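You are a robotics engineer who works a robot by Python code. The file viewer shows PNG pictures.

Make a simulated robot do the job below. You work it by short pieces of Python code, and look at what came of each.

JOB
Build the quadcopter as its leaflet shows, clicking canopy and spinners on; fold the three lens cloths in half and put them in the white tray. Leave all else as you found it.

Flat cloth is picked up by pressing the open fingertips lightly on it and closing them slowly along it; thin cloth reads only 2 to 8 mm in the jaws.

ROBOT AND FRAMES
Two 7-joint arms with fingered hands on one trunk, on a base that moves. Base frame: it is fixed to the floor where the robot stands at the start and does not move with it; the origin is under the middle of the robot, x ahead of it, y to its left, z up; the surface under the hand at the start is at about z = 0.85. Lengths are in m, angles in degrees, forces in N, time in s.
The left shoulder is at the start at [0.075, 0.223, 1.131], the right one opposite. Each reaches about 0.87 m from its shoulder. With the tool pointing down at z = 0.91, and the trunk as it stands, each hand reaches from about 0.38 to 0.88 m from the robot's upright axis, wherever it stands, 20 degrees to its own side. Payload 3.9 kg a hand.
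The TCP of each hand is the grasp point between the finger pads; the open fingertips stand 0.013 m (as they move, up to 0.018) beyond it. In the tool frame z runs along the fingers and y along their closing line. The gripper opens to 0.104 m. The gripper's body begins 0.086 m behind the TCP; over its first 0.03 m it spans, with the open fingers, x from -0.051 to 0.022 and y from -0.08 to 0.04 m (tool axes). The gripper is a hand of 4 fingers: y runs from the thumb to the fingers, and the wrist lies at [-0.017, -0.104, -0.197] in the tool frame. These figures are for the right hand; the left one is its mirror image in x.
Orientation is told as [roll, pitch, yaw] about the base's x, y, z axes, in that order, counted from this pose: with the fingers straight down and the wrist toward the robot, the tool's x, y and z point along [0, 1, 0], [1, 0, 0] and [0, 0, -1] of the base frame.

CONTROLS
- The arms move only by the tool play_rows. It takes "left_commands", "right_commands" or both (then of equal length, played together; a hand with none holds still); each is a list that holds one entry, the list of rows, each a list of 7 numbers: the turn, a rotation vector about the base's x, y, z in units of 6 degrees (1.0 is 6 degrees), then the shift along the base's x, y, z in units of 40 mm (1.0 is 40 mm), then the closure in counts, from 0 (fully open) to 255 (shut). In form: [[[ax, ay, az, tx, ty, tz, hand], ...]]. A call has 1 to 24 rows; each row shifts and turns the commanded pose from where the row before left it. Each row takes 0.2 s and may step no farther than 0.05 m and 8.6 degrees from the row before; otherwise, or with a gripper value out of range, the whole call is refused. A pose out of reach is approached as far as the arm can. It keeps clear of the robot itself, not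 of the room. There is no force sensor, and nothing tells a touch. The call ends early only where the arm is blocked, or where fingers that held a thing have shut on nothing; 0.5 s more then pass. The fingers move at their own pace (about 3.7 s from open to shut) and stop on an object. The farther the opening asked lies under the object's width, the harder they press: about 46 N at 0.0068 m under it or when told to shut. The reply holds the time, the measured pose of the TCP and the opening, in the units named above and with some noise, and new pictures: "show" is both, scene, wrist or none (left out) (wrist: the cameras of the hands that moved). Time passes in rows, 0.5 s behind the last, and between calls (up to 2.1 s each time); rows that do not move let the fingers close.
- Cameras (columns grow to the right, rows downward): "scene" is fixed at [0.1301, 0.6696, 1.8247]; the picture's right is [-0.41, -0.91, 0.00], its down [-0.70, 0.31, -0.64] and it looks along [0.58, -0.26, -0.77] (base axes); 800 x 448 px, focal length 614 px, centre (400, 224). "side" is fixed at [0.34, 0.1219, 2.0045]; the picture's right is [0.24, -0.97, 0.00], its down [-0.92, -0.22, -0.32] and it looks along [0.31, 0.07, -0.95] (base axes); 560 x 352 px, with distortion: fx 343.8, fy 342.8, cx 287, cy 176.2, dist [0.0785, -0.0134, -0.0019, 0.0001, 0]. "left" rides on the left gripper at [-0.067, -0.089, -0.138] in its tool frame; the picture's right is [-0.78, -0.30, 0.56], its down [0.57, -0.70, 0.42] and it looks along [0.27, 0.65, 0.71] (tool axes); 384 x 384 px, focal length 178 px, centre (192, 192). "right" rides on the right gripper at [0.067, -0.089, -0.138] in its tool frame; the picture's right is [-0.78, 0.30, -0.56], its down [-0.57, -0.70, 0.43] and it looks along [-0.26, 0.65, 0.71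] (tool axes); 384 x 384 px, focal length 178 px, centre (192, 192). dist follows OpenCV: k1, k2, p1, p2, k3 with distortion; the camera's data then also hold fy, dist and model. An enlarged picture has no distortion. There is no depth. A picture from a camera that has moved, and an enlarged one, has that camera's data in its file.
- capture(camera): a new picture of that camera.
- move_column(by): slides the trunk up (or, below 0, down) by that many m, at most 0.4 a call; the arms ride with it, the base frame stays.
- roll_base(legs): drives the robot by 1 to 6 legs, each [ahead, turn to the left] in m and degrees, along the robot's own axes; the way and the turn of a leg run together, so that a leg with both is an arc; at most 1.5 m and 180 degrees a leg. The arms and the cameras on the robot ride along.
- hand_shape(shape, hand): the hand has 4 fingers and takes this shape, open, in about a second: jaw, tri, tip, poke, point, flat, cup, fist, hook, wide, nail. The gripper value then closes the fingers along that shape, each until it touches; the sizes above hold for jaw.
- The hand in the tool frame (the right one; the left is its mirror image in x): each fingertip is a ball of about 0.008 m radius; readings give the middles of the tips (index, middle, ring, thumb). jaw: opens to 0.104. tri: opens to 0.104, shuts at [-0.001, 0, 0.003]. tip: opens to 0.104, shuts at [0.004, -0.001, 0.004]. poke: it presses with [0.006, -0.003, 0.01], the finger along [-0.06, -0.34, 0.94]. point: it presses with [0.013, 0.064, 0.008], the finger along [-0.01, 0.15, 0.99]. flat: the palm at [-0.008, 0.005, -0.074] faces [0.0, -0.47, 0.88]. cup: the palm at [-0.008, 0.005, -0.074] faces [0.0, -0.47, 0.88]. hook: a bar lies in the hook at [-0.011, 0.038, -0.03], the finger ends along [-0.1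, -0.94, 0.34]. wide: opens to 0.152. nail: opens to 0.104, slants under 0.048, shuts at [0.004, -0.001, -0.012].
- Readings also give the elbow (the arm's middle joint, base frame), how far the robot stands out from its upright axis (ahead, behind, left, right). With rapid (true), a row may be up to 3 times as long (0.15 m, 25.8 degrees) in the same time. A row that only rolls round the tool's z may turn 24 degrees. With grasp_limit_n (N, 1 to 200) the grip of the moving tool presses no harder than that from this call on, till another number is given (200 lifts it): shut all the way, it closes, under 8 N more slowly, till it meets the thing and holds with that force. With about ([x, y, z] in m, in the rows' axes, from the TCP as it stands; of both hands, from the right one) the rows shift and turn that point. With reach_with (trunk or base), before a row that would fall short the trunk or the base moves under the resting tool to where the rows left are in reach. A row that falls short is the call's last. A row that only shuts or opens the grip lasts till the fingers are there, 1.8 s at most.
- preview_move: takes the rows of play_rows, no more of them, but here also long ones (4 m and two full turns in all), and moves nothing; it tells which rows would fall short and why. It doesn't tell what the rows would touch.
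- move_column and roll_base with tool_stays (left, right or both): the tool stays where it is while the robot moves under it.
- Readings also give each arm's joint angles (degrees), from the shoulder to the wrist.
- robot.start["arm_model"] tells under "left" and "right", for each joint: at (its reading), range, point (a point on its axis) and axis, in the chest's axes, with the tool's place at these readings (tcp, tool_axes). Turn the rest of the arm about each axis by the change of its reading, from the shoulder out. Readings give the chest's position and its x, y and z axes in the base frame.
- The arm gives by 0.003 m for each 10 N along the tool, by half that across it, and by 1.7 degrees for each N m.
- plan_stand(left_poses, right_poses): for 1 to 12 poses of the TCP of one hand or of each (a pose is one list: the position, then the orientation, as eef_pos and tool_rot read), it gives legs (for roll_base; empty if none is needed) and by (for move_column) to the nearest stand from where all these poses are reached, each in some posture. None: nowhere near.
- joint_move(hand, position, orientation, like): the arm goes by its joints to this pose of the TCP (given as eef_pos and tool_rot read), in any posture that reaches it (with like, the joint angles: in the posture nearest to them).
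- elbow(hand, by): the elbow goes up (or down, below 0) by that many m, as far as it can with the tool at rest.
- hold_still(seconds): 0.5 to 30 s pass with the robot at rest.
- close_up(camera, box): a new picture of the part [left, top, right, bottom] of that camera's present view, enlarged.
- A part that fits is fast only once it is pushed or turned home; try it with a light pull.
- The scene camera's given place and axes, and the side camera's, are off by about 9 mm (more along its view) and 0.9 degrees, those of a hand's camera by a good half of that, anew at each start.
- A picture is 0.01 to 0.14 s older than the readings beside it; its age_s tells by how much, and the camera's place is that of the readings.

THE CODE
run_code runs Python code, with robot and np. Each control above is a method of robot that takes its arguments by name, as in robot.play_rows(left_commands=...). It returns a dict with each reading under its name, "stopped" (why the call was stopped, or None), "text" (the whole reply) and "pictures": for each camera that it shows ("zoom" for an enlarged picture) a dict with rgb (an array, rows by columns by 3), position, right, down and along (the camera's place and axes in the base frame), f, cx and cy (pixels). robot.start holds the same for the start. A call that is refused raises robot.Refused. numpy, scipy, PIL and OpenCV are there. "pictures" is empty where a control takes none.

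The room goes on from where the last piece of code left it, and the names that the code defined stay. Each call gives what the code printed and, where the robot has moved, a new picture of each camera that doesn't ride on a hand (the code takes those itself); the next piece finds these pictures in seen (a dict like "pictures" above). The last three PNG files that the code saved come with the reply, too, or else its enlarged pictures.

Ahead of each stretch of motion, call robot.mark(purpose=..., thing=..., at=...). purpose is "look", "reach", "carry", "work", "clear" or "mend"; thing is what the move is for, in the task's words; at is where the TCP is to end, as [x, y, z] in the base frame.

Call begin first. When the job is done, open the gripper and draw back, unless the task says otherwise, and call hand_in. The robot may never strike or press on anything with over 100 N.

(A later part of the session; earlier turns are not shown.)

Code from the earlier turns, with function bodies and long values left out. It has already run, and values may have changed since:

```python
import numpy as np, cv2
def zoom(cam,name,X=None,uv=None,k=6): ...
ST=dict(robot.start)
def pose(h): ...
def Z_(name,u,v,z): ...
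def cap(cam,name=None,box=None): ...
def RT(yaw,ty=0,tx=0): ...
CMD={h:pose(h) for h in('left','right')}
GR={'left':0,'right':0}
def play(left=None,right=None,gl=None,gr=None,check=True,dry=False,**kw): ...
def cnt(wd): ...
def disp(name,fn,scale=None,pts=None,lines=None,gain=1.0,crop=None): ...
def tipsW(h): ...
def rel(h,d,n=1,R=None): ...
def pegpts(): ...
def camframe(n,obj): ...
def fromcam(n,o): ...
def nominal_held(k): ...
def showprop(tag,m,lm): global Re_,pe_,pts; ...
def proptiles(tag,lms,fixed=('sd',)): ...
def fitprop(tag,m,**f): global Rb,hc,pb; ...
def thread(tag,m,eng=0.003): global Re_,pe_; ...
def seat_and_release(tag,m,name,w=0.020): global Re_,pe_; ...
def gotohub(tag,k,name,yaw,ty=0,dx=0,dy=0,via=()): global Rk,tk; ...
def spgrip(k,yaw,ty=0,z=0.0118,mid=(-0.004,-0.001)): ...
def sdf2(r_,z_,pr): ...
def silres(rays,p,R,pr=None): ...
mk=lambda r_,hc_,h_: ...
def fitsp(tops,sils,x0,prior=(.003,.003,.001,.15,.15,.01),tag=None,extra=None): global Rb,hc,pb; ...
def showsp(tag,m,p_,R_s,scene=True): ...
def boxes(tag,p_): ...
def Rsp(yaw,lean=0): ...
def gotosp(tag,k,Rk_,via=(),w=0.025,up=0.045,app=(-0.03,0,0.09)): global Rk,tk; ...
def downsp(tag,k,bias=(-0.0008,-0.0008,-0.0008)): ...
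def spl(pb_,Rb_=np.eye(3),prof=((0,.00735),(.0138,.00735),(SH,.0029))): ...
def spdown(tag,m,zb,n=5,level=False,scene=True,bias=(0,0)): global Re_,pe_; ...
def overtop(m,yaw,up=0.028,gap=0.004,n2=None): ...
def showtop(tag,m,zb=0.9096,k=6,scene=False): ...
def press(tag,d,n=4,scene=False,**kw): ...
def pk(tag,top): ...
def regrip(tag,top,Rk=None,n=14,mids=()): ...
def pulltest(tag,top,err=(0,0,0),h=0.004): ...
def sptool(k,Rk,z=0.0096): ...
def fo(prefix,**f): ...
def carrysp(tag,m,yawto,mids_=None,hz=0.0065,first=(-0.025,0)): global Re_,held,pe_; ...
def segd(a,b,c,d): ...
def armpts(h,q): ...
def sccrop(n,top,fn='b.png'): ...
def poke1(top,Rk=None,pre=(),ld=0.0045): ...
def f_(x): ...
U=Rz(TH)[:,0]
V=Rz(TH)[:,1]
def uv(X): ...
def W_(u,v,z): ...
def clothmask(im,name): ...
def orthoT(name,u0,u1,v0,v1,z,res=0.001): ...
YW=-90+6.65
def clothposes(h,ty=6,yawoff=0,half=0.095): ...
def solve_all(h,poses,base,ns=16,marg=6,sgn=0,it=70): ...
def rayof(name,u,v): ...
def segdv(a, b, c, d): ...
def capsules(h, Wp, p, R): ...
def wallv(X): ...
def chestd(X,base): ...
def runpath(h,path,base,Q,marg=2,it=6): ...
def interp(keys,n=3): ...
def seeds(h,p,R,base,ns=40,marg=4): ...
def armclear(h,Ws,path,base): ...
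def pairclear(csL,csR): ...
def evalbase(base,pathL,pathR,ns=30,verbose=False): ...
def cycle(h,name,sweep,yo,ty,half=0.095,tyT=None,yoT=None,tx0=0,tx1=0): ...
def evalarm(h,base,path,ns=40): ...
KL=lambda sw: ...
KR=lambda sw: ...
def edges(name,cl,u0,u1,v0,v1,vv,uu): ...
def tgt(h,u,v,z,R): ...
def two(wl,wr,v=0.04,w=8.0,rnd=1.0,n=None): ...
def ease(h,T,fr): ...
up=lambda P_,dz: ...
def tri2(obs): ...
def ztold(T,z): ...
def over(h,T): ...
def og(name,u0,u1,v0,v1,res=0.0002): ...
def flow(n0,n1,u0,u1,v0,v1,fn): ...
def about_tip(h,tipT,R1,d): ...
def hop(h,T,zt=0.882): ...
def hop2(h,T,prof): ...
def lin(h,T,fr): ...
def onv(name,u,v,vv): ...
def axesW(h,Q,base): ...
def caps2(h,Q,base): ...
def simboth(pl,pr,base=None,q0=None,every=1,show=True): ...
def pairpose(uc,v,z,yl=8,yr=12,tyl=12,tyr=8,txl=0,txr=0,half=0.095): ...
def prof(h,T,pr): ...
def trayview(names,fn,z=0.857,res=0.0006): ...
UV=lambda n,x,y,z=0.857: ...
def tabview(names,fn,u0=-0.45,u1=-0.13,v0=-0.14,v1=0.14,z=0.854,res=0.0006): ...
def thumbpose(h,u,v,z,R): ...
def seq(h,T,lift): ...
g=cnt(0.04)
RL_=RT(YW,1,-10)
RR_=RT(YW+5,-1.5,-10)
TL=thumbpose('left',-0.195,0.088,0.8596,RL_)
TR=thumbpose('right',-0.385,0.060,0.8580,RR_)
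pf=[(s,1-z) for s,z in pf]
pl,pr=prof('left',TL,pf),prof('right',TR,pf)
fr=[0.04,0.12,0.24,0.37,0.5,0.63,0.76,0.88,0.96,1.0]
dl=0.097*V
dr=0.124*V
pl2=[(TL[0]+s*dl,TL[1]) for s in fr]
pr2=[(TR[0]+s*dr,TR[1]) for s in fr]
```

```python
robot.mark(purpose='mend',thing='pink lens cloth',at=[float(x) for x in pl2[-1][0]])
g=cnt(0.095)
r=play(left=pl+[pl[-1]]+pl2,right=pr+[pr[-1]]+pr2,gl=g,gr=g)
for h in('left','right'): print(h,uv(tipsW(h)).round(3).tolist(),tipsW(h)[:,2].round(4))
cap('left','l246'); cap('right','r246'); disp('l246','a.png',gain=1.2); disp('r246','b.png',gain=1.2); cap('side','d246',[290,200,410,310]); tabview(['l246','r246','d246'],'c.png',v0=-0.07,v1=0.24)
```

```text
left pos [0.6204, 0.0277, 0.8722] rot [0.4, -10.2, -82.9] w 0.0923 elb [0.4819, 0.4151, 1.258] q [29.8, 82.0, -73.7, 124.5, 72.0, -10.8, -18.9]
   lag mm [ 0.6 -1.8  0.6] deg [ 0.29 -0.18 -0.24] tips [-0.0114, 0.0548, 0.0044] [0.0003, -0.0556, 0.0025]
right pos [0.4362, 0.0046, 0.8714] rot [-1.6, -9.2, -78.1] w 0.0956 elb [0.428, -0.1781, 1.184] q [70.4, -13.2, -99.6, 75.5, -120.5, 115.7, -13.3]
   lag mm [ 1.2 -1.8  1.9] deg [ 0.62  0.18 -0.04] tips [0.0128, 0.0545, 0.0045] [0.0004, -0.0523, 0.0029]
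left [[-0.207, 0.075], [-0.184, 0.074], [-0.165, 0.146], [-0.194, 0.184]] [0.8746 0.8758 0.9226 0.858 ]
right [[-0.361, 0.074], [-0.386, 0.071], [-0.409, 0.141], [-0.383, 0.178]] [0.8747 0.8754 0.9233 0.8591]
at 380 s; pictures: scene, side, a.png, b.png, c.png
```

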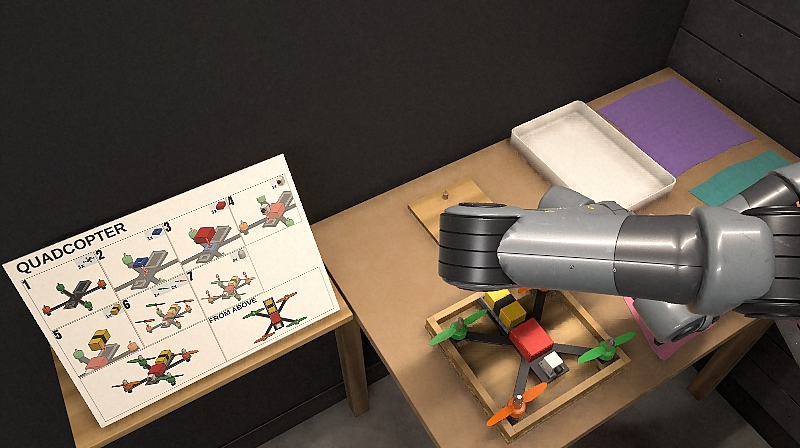

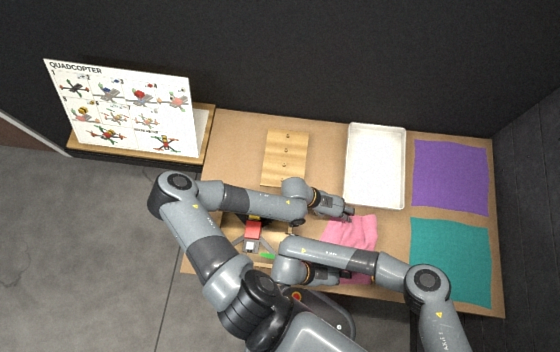

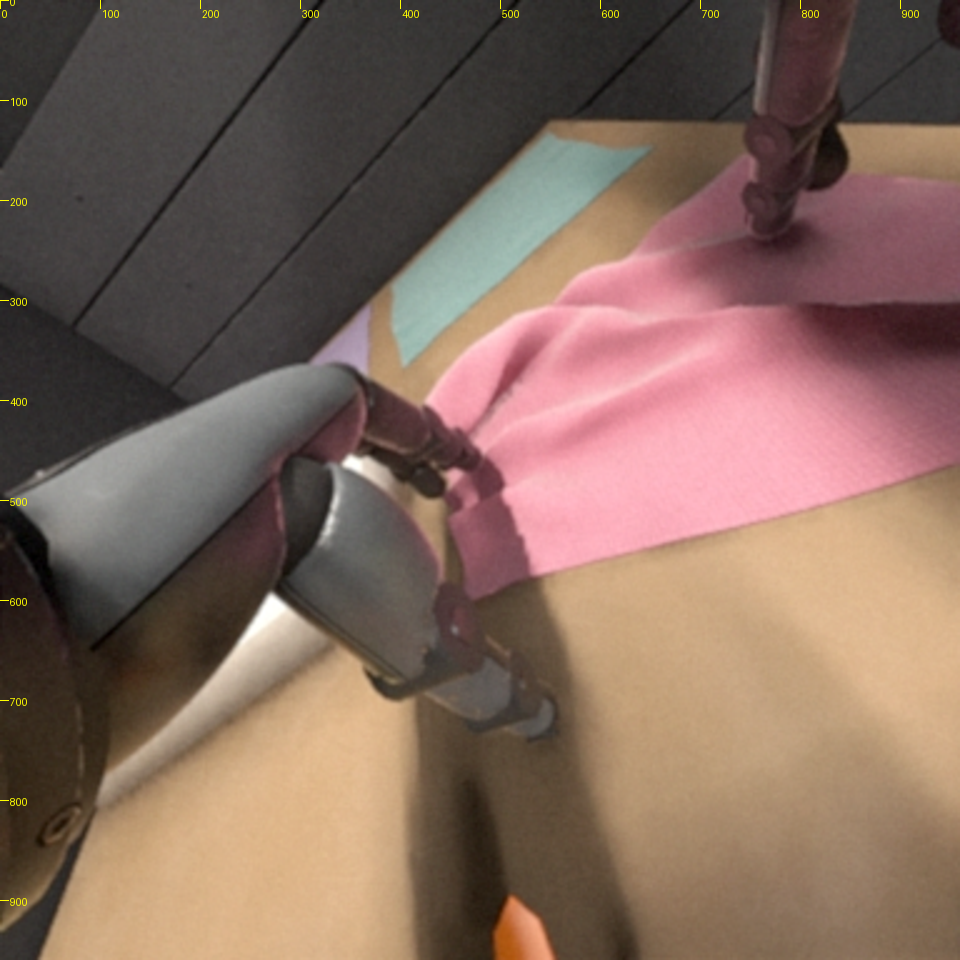

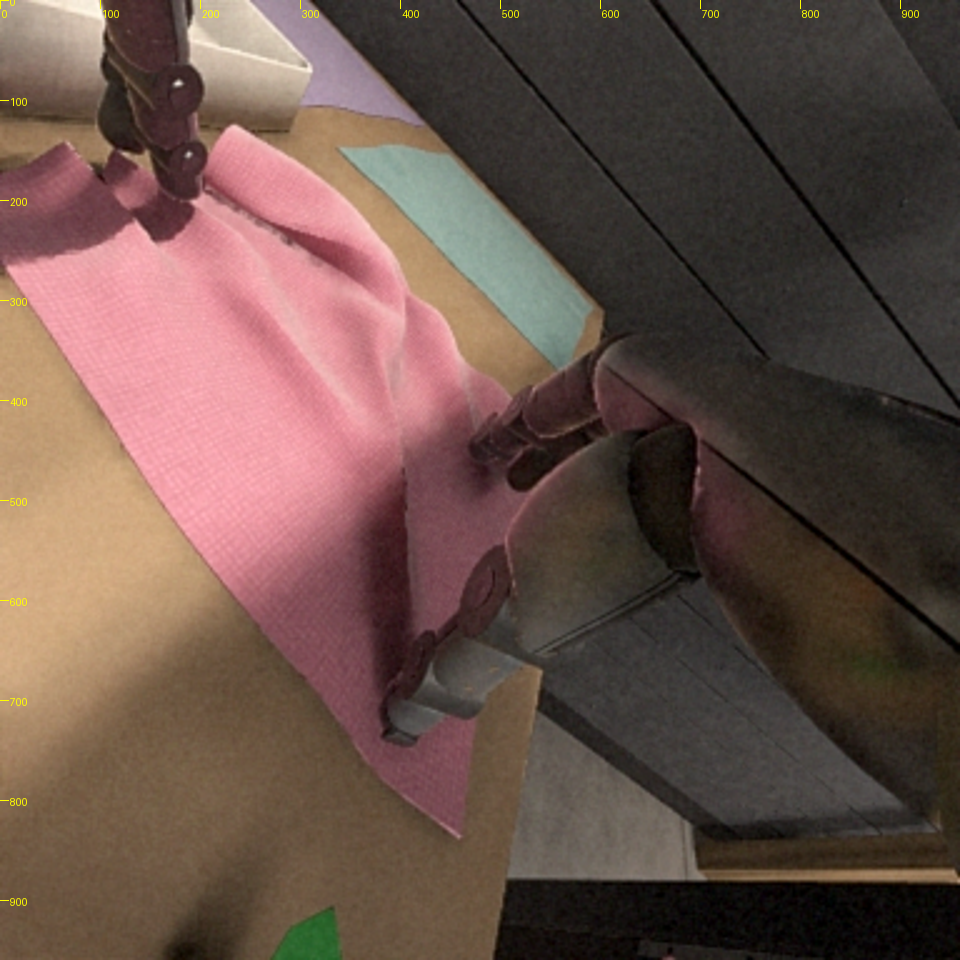

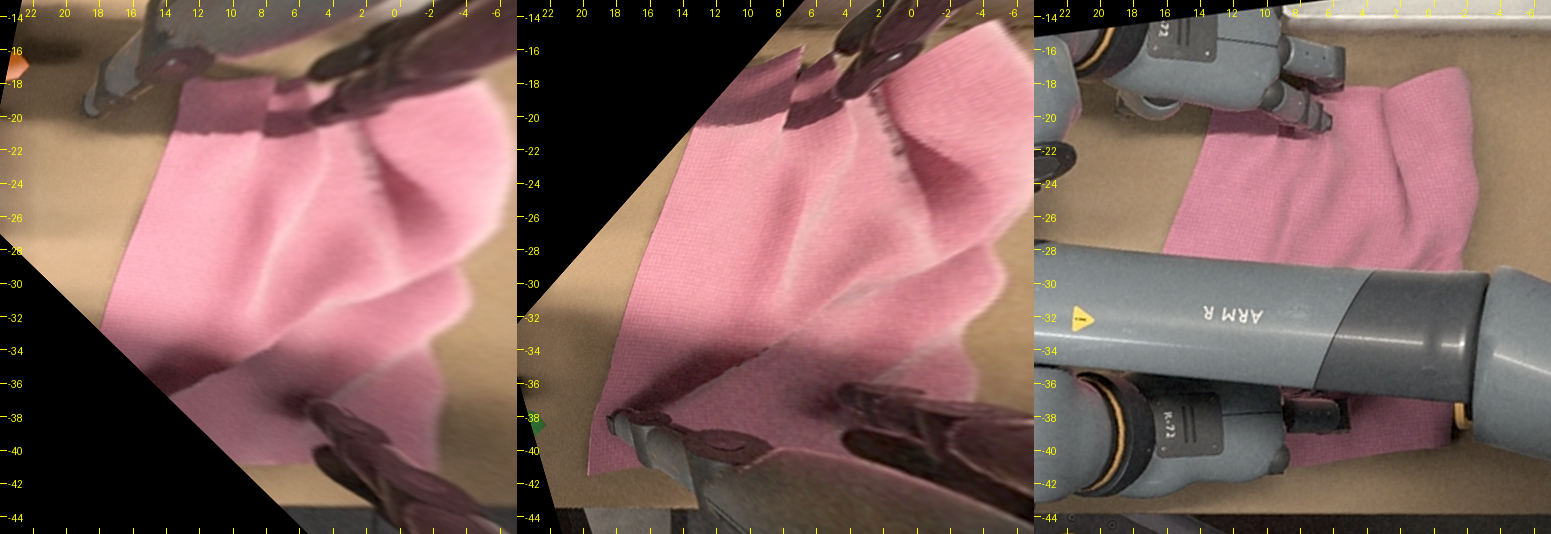

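```python
TL=thumbpose('left',-0.206,0.112,0.8568,RL_)
pf=[(0,0.008),(0.15,0.014),(0.45,0.016),(0.75,0.016),(0.95,0.013),(1,0.006),(1,0.001),(1,0)]
fr=[0.05,0.16,0.32,0.5,0.68,0.84,0.95,1.0]; dl=0.072*V+0.016*U
pl=hop2('left',TL,pf)+[(TL[0]+s*dl,TL[1]) for s in fr]
robot.mark(purpose='mend',thing='pink lens cloth',at=[float(x) for x in pl[-1][0]])
r=play(left=pl)
for h in('left','right'): print(h,uv(tipsW(h)).round(3).tolist(),tipsW(h)[:,2].round(4))
cap('left','l247'); cap('right','r247'); disp('l247','a.png',gain=1.2); disp('r247','b.png',gain=1.2); cap('side','d247',[290,200,410,310]); tabview(['l247','r247','d247'],'c.png',v0=-0.07,v1=0.24)
```

```text
left pos [0.6261, 0.0269, 0.8728] rot [0.5, -10.1, -82.3] w 0.0883 elb [0.4861, 0.4122, 1.259] q [31.6, 81.6, -75.1, 123.6, 71.9, -10.6, -17.8]
   lag mm [ 0.1 -2.   4. ] deg [0.35 0.02 0.02] tips [-0.0114, 0.0548, 0.0044] [-0.001, -0.0508, 0.0016]
left [[-0.201, 0.073], [-0.178, 0.073], [-0.16, 0.145], [-0.19, 0.178]] [0.875  0.8763 0.9233 0.8603]
right [[-0.362, 0.076], [-0.386, 0.074], [-0.409, 0.143], [-0.383, 0.19]] [0.8739 0.8745 0.9223 0.8588]
at 385 s; pictures: scene, side, a.png, b.png, c.png
```

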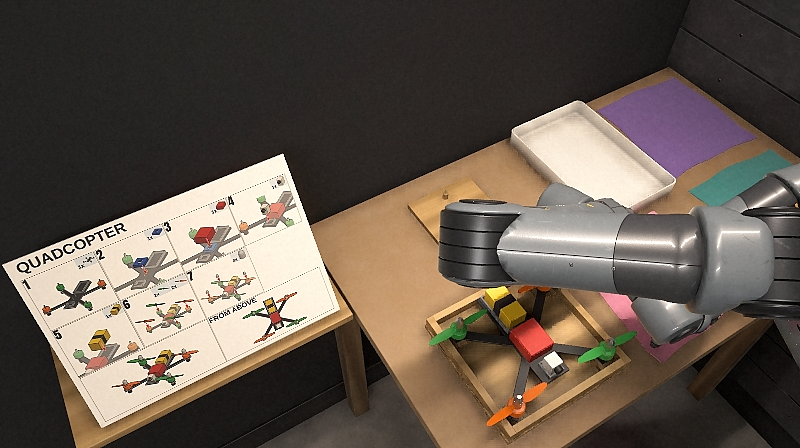

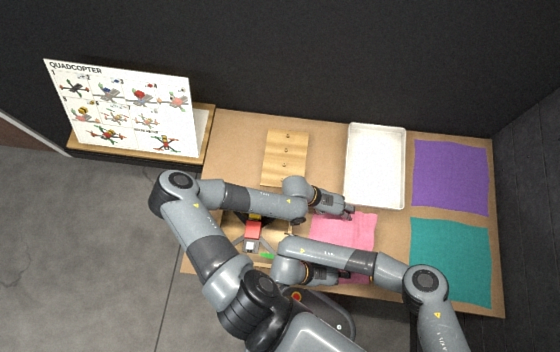

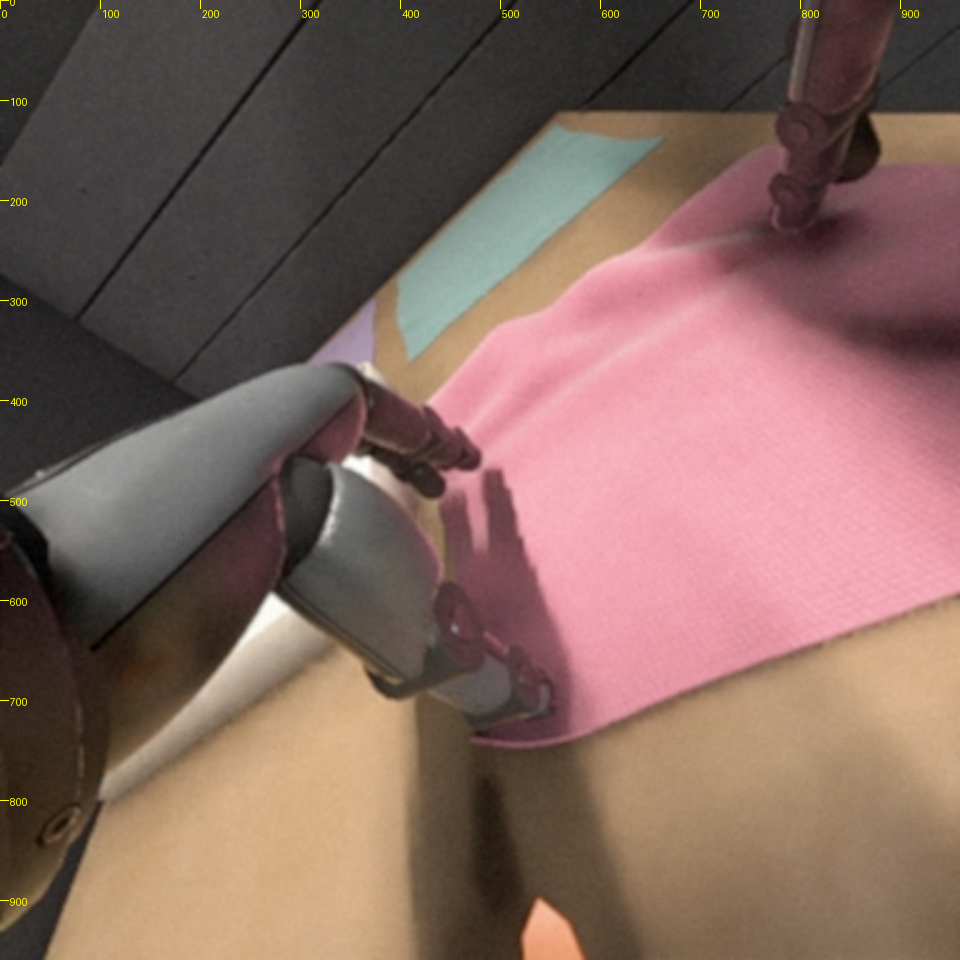

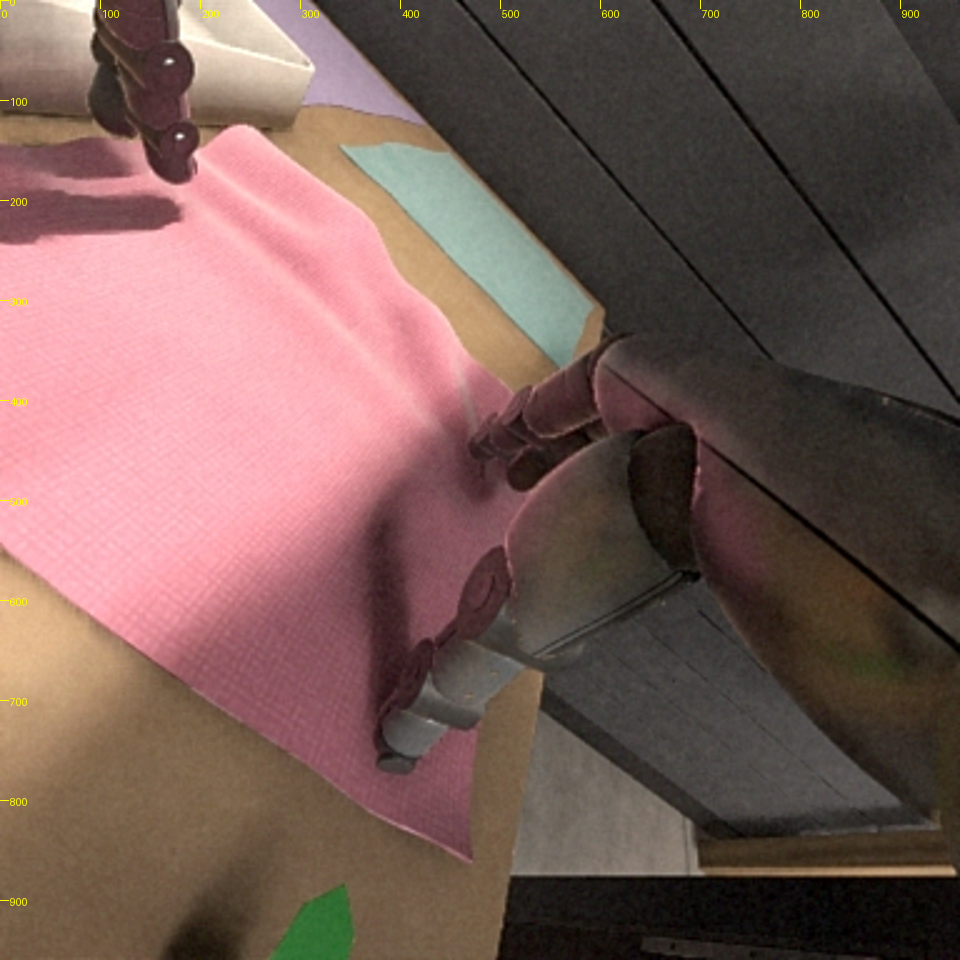

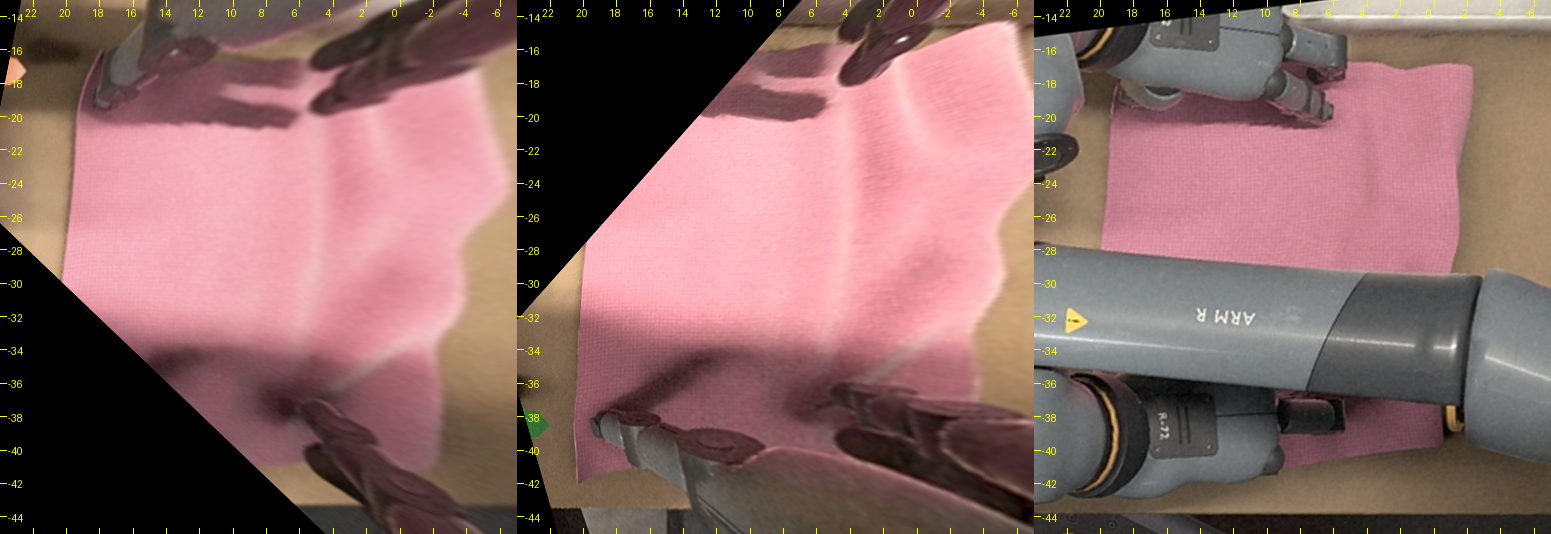

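```python
GL=ztold(tgt('left',-0.195,0.070,0.86,RT(YW,1.0,-1.0)),0.8612); GRt=ztold(tgt('right',-0.380,0.080,0.86,RT(YW+2,-1.5,-0.8)),0.8602)
robot.mark(purpose='reach',thing='pink lens cloth',at=[float(x) for x in GL[0]])
g=cnt(0.068)
pf=[(0,0.018),(0.08,0.026),(0.3,0.03),(0.6,0.03),(0.85,0.026),(1,0.018),(1,0.011),(1,0.005),(1,0.0015),(1,0)]
r=play(left=hop2('left',GL,pf),right=hop2('right',GRt,pf),gl=[GR['left']]+[g]*9,gr=[GR['right']]+[g]*9,grasp_limit_n=25)
for h in('left','right'): print(h,uv(tipsW(h)).round(3).tolist(),tipsW(h)[:,2].round(4))
cap('left','l248'); cap('right','r248'); disp('l248','a.png',gain=1.2); disp('r248','b.png',gain=1.2); cap('side','d248',[290,200,410,310]); tabview(['l248','r248','d248'],'c.png',v0=-0.07,v1=0.24)
```

```text
left pos [0.6274, -0.0323, 0.8641] rot [0.9, -1.2, -82.4] w 0.068 elb [0.5051, 0.3749, 1.2001] q [31.2, 67.2, -70.1, 119.6, 51.2, -29.8, 1.8]
   lag mm [ 0.3 -1.1  2.9] deg [ 0.33 -0.38 -0.  ] tips [-0.011, 0.0421, 0.0042] [0.0011, -0.0436, 0.0026]
right pos [0.4412, -0.0411, 0.8636] rot [-1.3, -0.1, -81.0] w 0.0689 elb [0.446, -0.2459, 1.211] q [74.8, 0.9, -101.7, 89.1, -114.8, 103.1, -9.2]
   lag mm [0.7 1.6 3.4] deg [ 0.5  -0.14  0.07] tips [0.0107, 0.0412, 0.004] [-0.0005, -0.0433, 0.0026]
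left [[-0.205, 0.026], [-0.182, 0.027], [-0.166, 0.076], [-0.193, 0.112]] [0.8587 0.8597 0.9161 0.8595]
right [[-0.367, 0.041], [-0.389, 0.039], [-0.408, 0.088], [-0.381, 0.125]] [0.8589 0.8599 0.9173 0.8601]
at 387 s; pictures: scene, side, a.png, b.png, c.png
```

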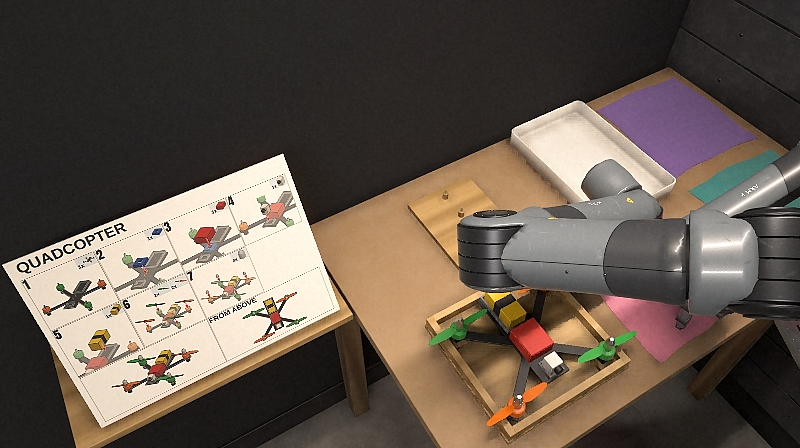

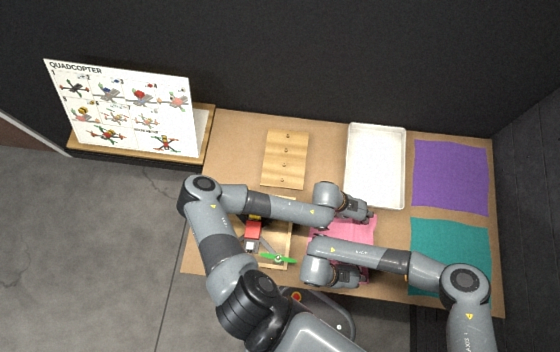

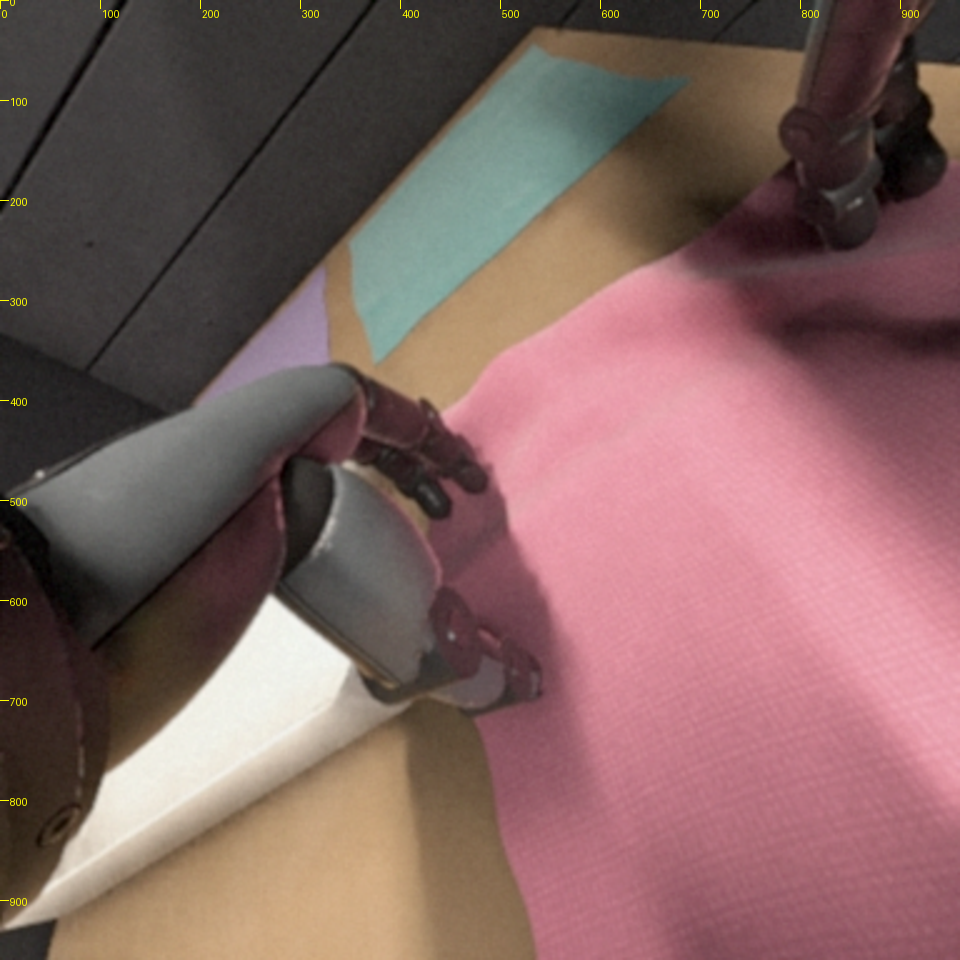

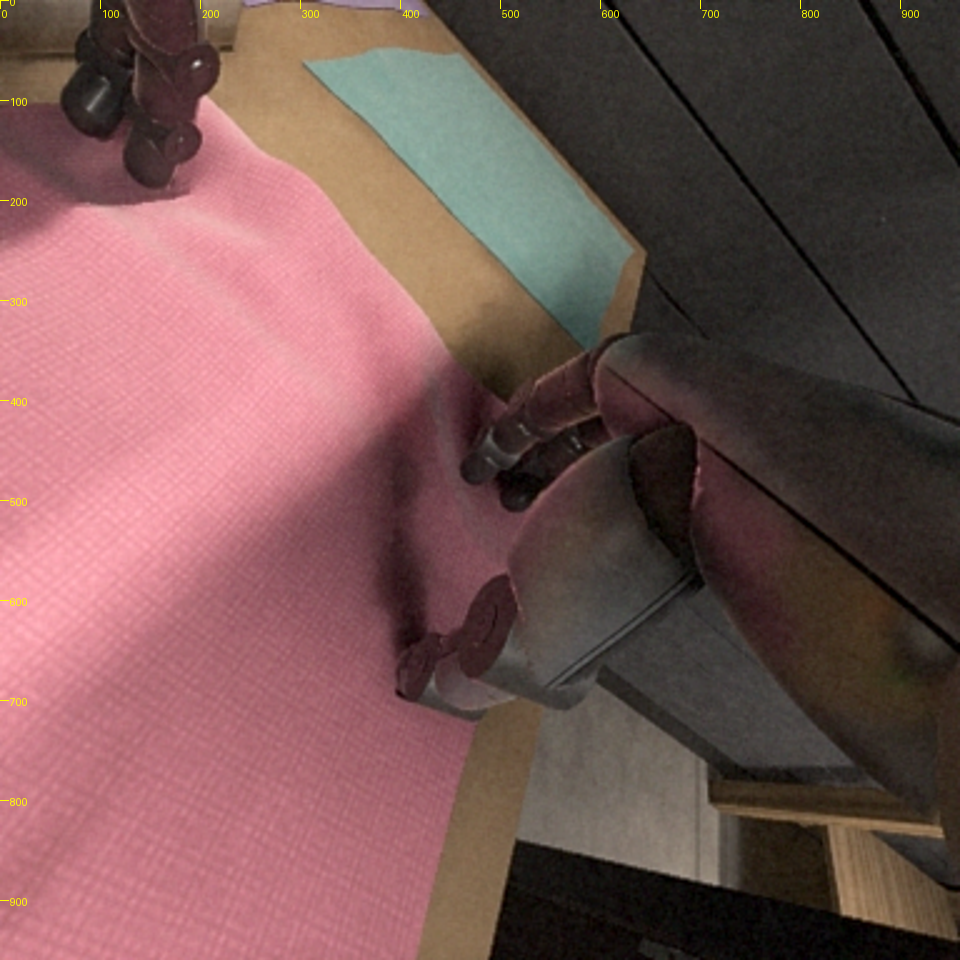

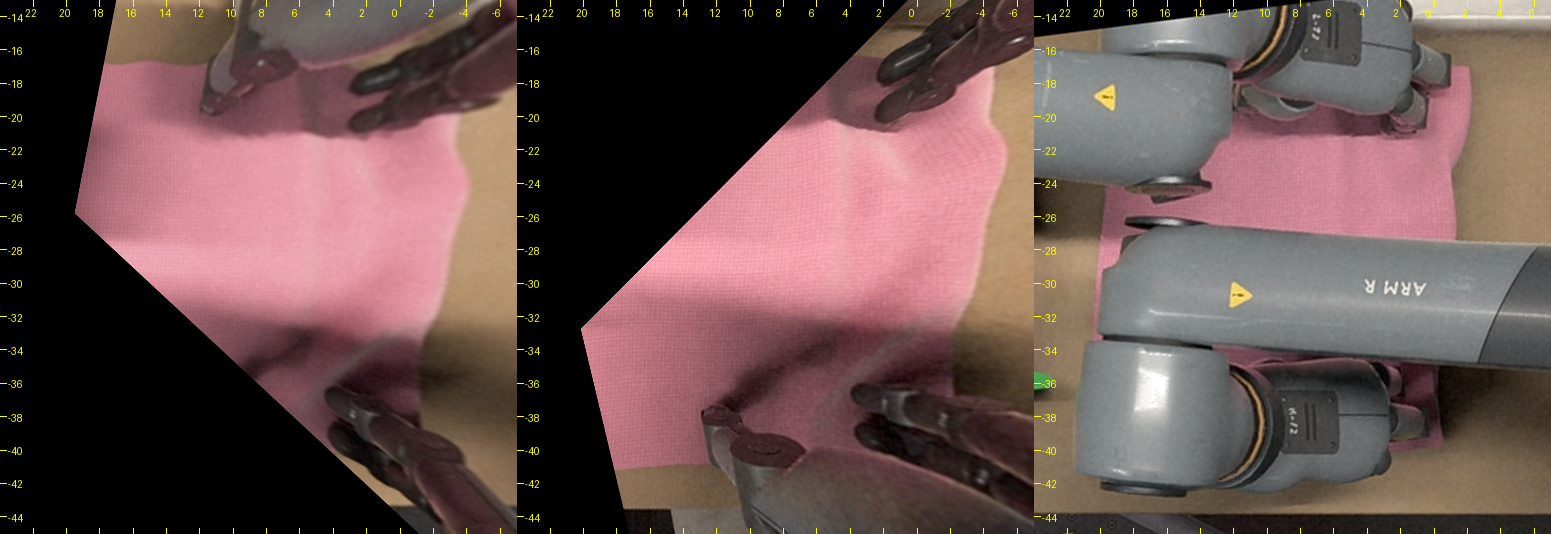

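```python
robot.mark(purpose='work',thing='pink lens cloth',at=[float(x) for x in CMD['left'][0]])
r=play(left=rel('left',[0,0,0],8),right=rel('right',[0,0,0],8),gl=255,gr=255,grasp_limit_n=18)
print(ST['left_fingertips'],ST['right_fingertips'],ST['clock'])
for h in('left','right'): print(h,uv(tipsW(h)).round(3).tolist(),tipsW(h)[:,2].round(4))
cap('left','l249'); cap('right','r249'); disp('l249','a.png',gain=1.2); disp('r249','b.png',gain=1.2); cap('side','d249',[290,200,410,310]); tabview(['l249','r249','d249'],'c.png',v0=-0.07,v1=0.24)
```

```text
left pos [0.6258, -0.0338, 0.8647] rot [0.5, -1.6, -82.5] w 0.0005 elb [0.5048, 0.3749, 1.2011] q [31.2, 67.4, -70.2, 119.7, 51.8, -29.3, 1.5]
   lag mm [-1.3 -2.6  3.5] deg [-0.12 -0.04 -0.11] tips [-0.0068, 0.0048, 0.0039] [-0.0014, -0.0117, 0.0022]
right pos [0.4418, -0.0438, 0.864] rot [-1.1, -1.0, -81.1] w 0.0067 elb [0.446, -0.244, 1.2112] q [75.0, 0.5, -102.0, 88.7, -114.8, 103.8, -9.0]
   lag mm [ 1.3 -1.1  3.8] deg [-0.36 -0.48 -0.03] tips [0.0083, 0.0115, 0.0047] [0.0008, -0.0045, 0.0004]
[[-0.0068, 0.0048, 0.0039], [0.0114, -0.0017, 0.0026], [0.0297, -0.0048, -0.064], [-0.0014, -0.0117, 0.0022]] [[0.0083, 0.0115, 0.0047], [-0.0111, 0.0099, 0.0036], [-0.0296, -0.0042, -0.064], [0.0008, -0.0045, 0.0004]] 391.7
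left [[-0.202, 0.062], [-0.184, 0.069], [-0.167, 0.073], [-0.197, 0.079]] [0.8593 0.8608 0.9278 0.8608]
right [[-0.37, 0.068], [-0.39, 0.069], [-0.407, 0.083], [-0.378, 0.083]] [0.8587 0.8601 0.9277 0.8628]
at 392 s; pictures: scene, side, a.png, b.png, c.png
```

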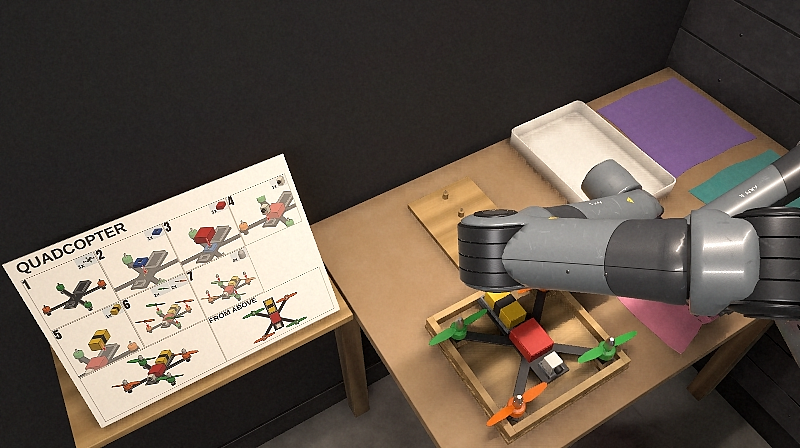

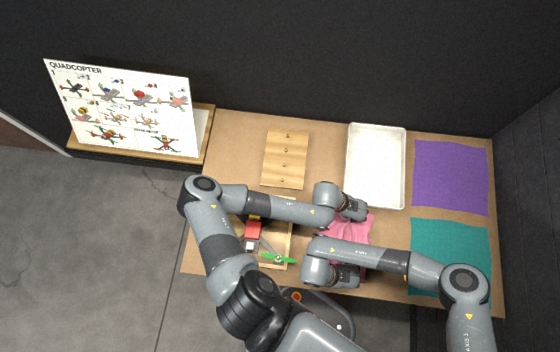

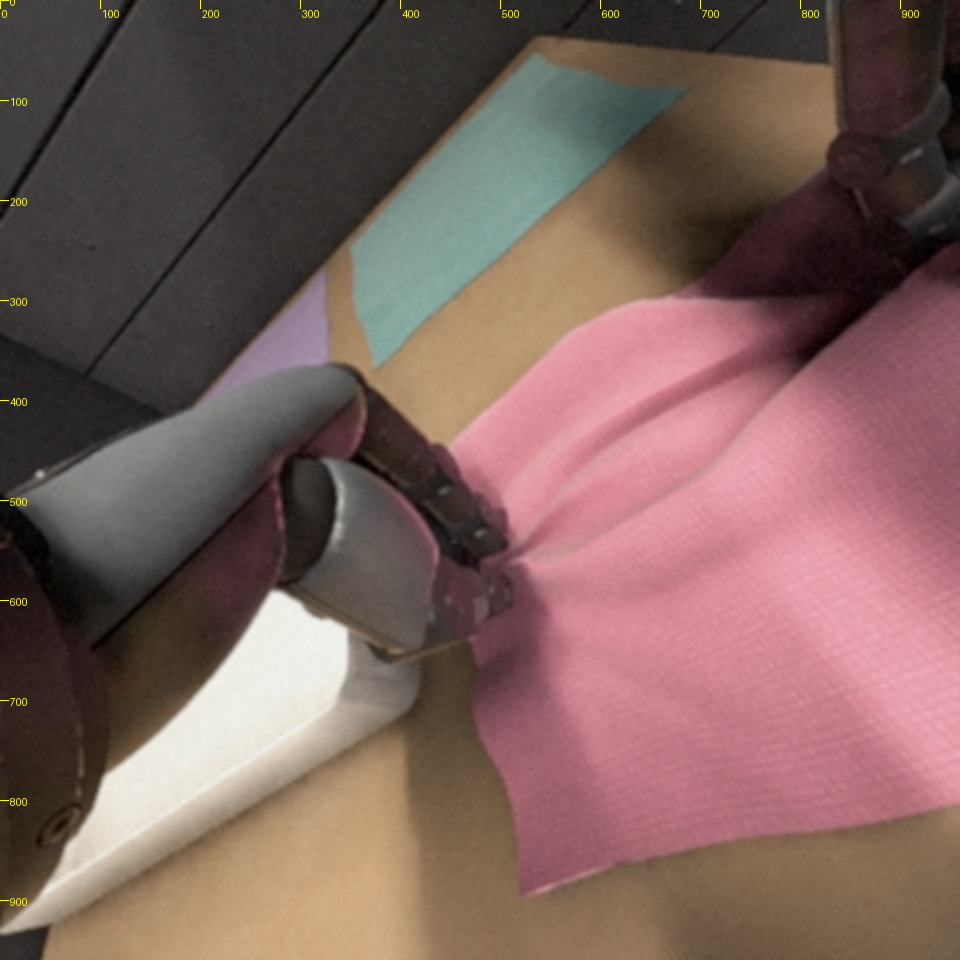

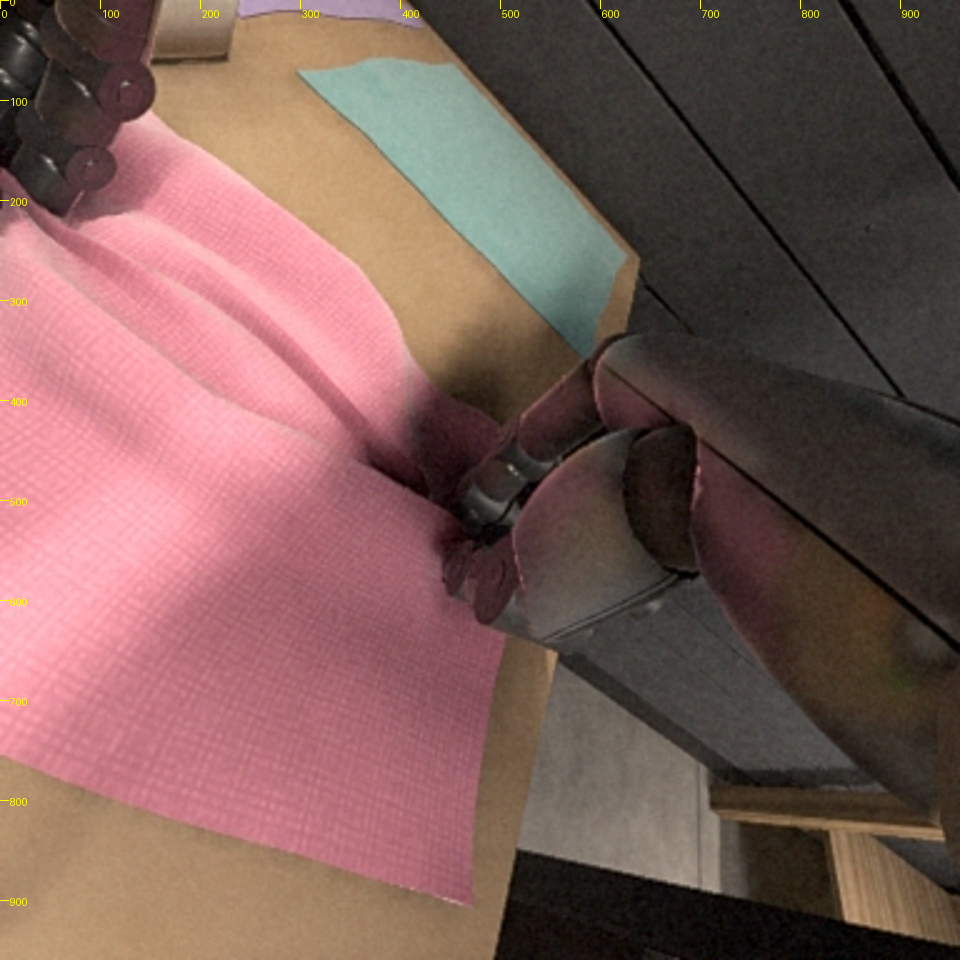

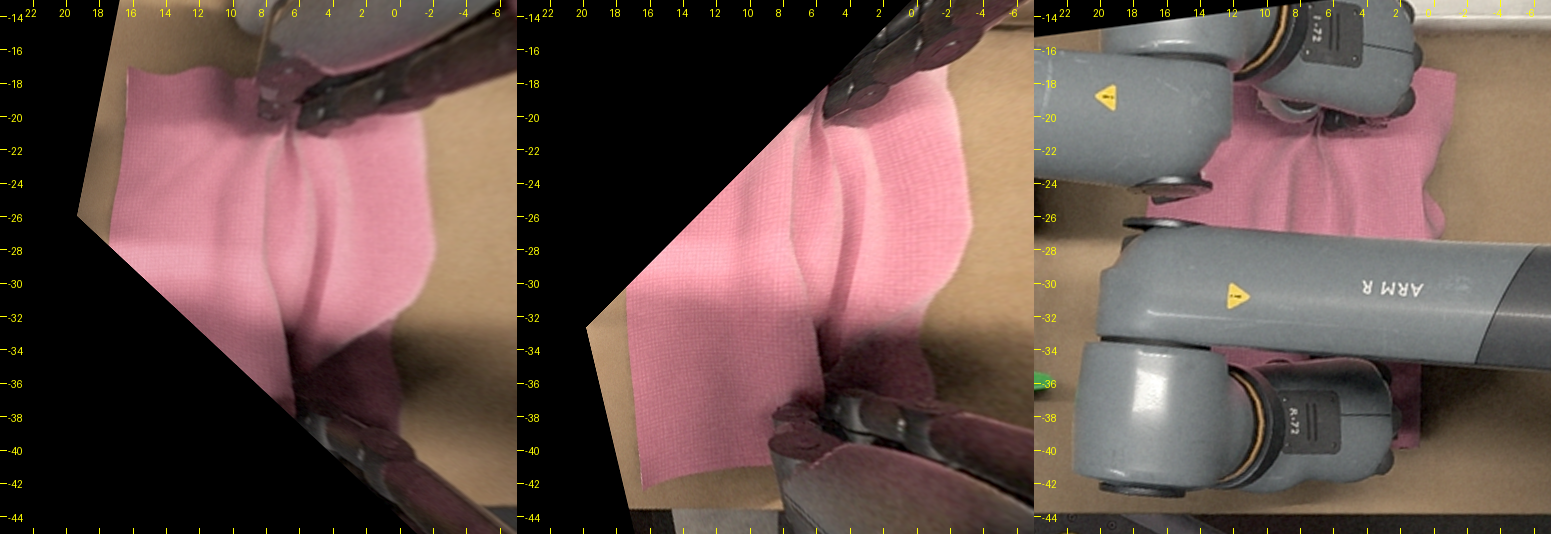

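```python
K=[pairpose(-0.2875,0.071,0.93,1,4,2,-1,0,0,0.094),pairpose(-0.283,0.062,1.012,4,7,5,2,0,3,0.095),pairpose(-0.24,0.06,1.025,5,8,6,3,0,5,0.095)]
K[0]=(tgt('left',-0.194,0.069,0.93,RT(YW+1,2,0)),tgt('right',-0.381,0.072,0.93,RT(YW+4,-1,0)))
pl,pr=two([k[0] for k in K],[k[1] for k in K],v=0.02,rnd=2.5); q=simboth(pl,pr,every=4); print(len(pl))
robot.mark(purpose='carry',thing='pink lens cloth',at=[float(x) for x in W_(0.093,-0.03,0.876)])
r=play(left=pl,right=pr)
print(ST['left_fingertips'],ST['right_fingertips'],ST['clock'])
cap('left','l250'); cap('right','r250'); disp('l250','a.png',gain=1.2); disp('r250','b.png',gain=1.2)
cap('side','d250',[310,170,410,270]); disp('d250','c.png',gain=1.2,scale=2)
```

```text
0 L [-0.195  0.073  0.865] [ 31  68 -70 120  52 -29   1] True w 0.314 | R [  75    1 -102   89 -115  103   -9] True w 0.227 | pair 0.020
4 L [-0.194  0.072  0.932] [ 35  74 -66 129  55 -35   6] True w 0.317 | R [  81    7  -96  100 -111  108   -9] True w 0.202 | pair 0.022
8 L [-0.186  0.066  1.005] [ 40  80 -61 136  59 -41  12] True w 0.312 | R [  86   15  -88  111 -107  111  -10] True w 0.172 | pair 0.024
12 L [-0.146  0.063  1.026] [ 44  80 -59 132  66 -43   8] True w 0.273 | R [  89   19  -85  108 -107  109  -17] True w 0.158 | pair 0.025
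min pair 0.020 wallL 0.273 wallR 0.158 ok True True
13
left pos [0.6773, -0.0355, 1.027] rot [5.2, -0.3, -77.8] w 0.0 elb [0.5188, 0.3879, 1.2809] q [44.2, 79.4, -58.7, 131.9, 66.2, -43.2, 7.6]
   lag mm [ 0.3 -0.4  0.5] deg [ 0.1   0.03 -0.14] tips [-0.0068, 0.0048, 0.0039] [-0.0014, -0.0117, 0.0022]
right pos [0.4885, -0.056, 1.0243] rot [2.9, 5.4, -75.2] w 0.0065 elb [0.457, -0.2912, 1.3709] q [101.7, 18.3, -93.5, 107.8, -96.1, 96.6, -14.6]
   lag mm [ 0.9  1.5 -1.4] deg [ 0.16  0.13 -0.11] tips [0.0081, 0.0109, 0.0041] [0.0008, -0.0045, 0.0004]
[[-0.0068, 0.0048, 0.0039], [0.0114, -0.0017, 0.0026], [0.0297, -0.0048, -0.064], [-0.0014, -0.0117, 0.0022]] [[0.0081, 0.0109, 0.0041], [-0.0103, 0.0089, 0.0016], [-0.0296, -0.0042, -0.064], [0.0008, -0.0045, 0.0004]] 394.9
at 396 s; pictures: scene, side, a.png, b.png, c.png
```

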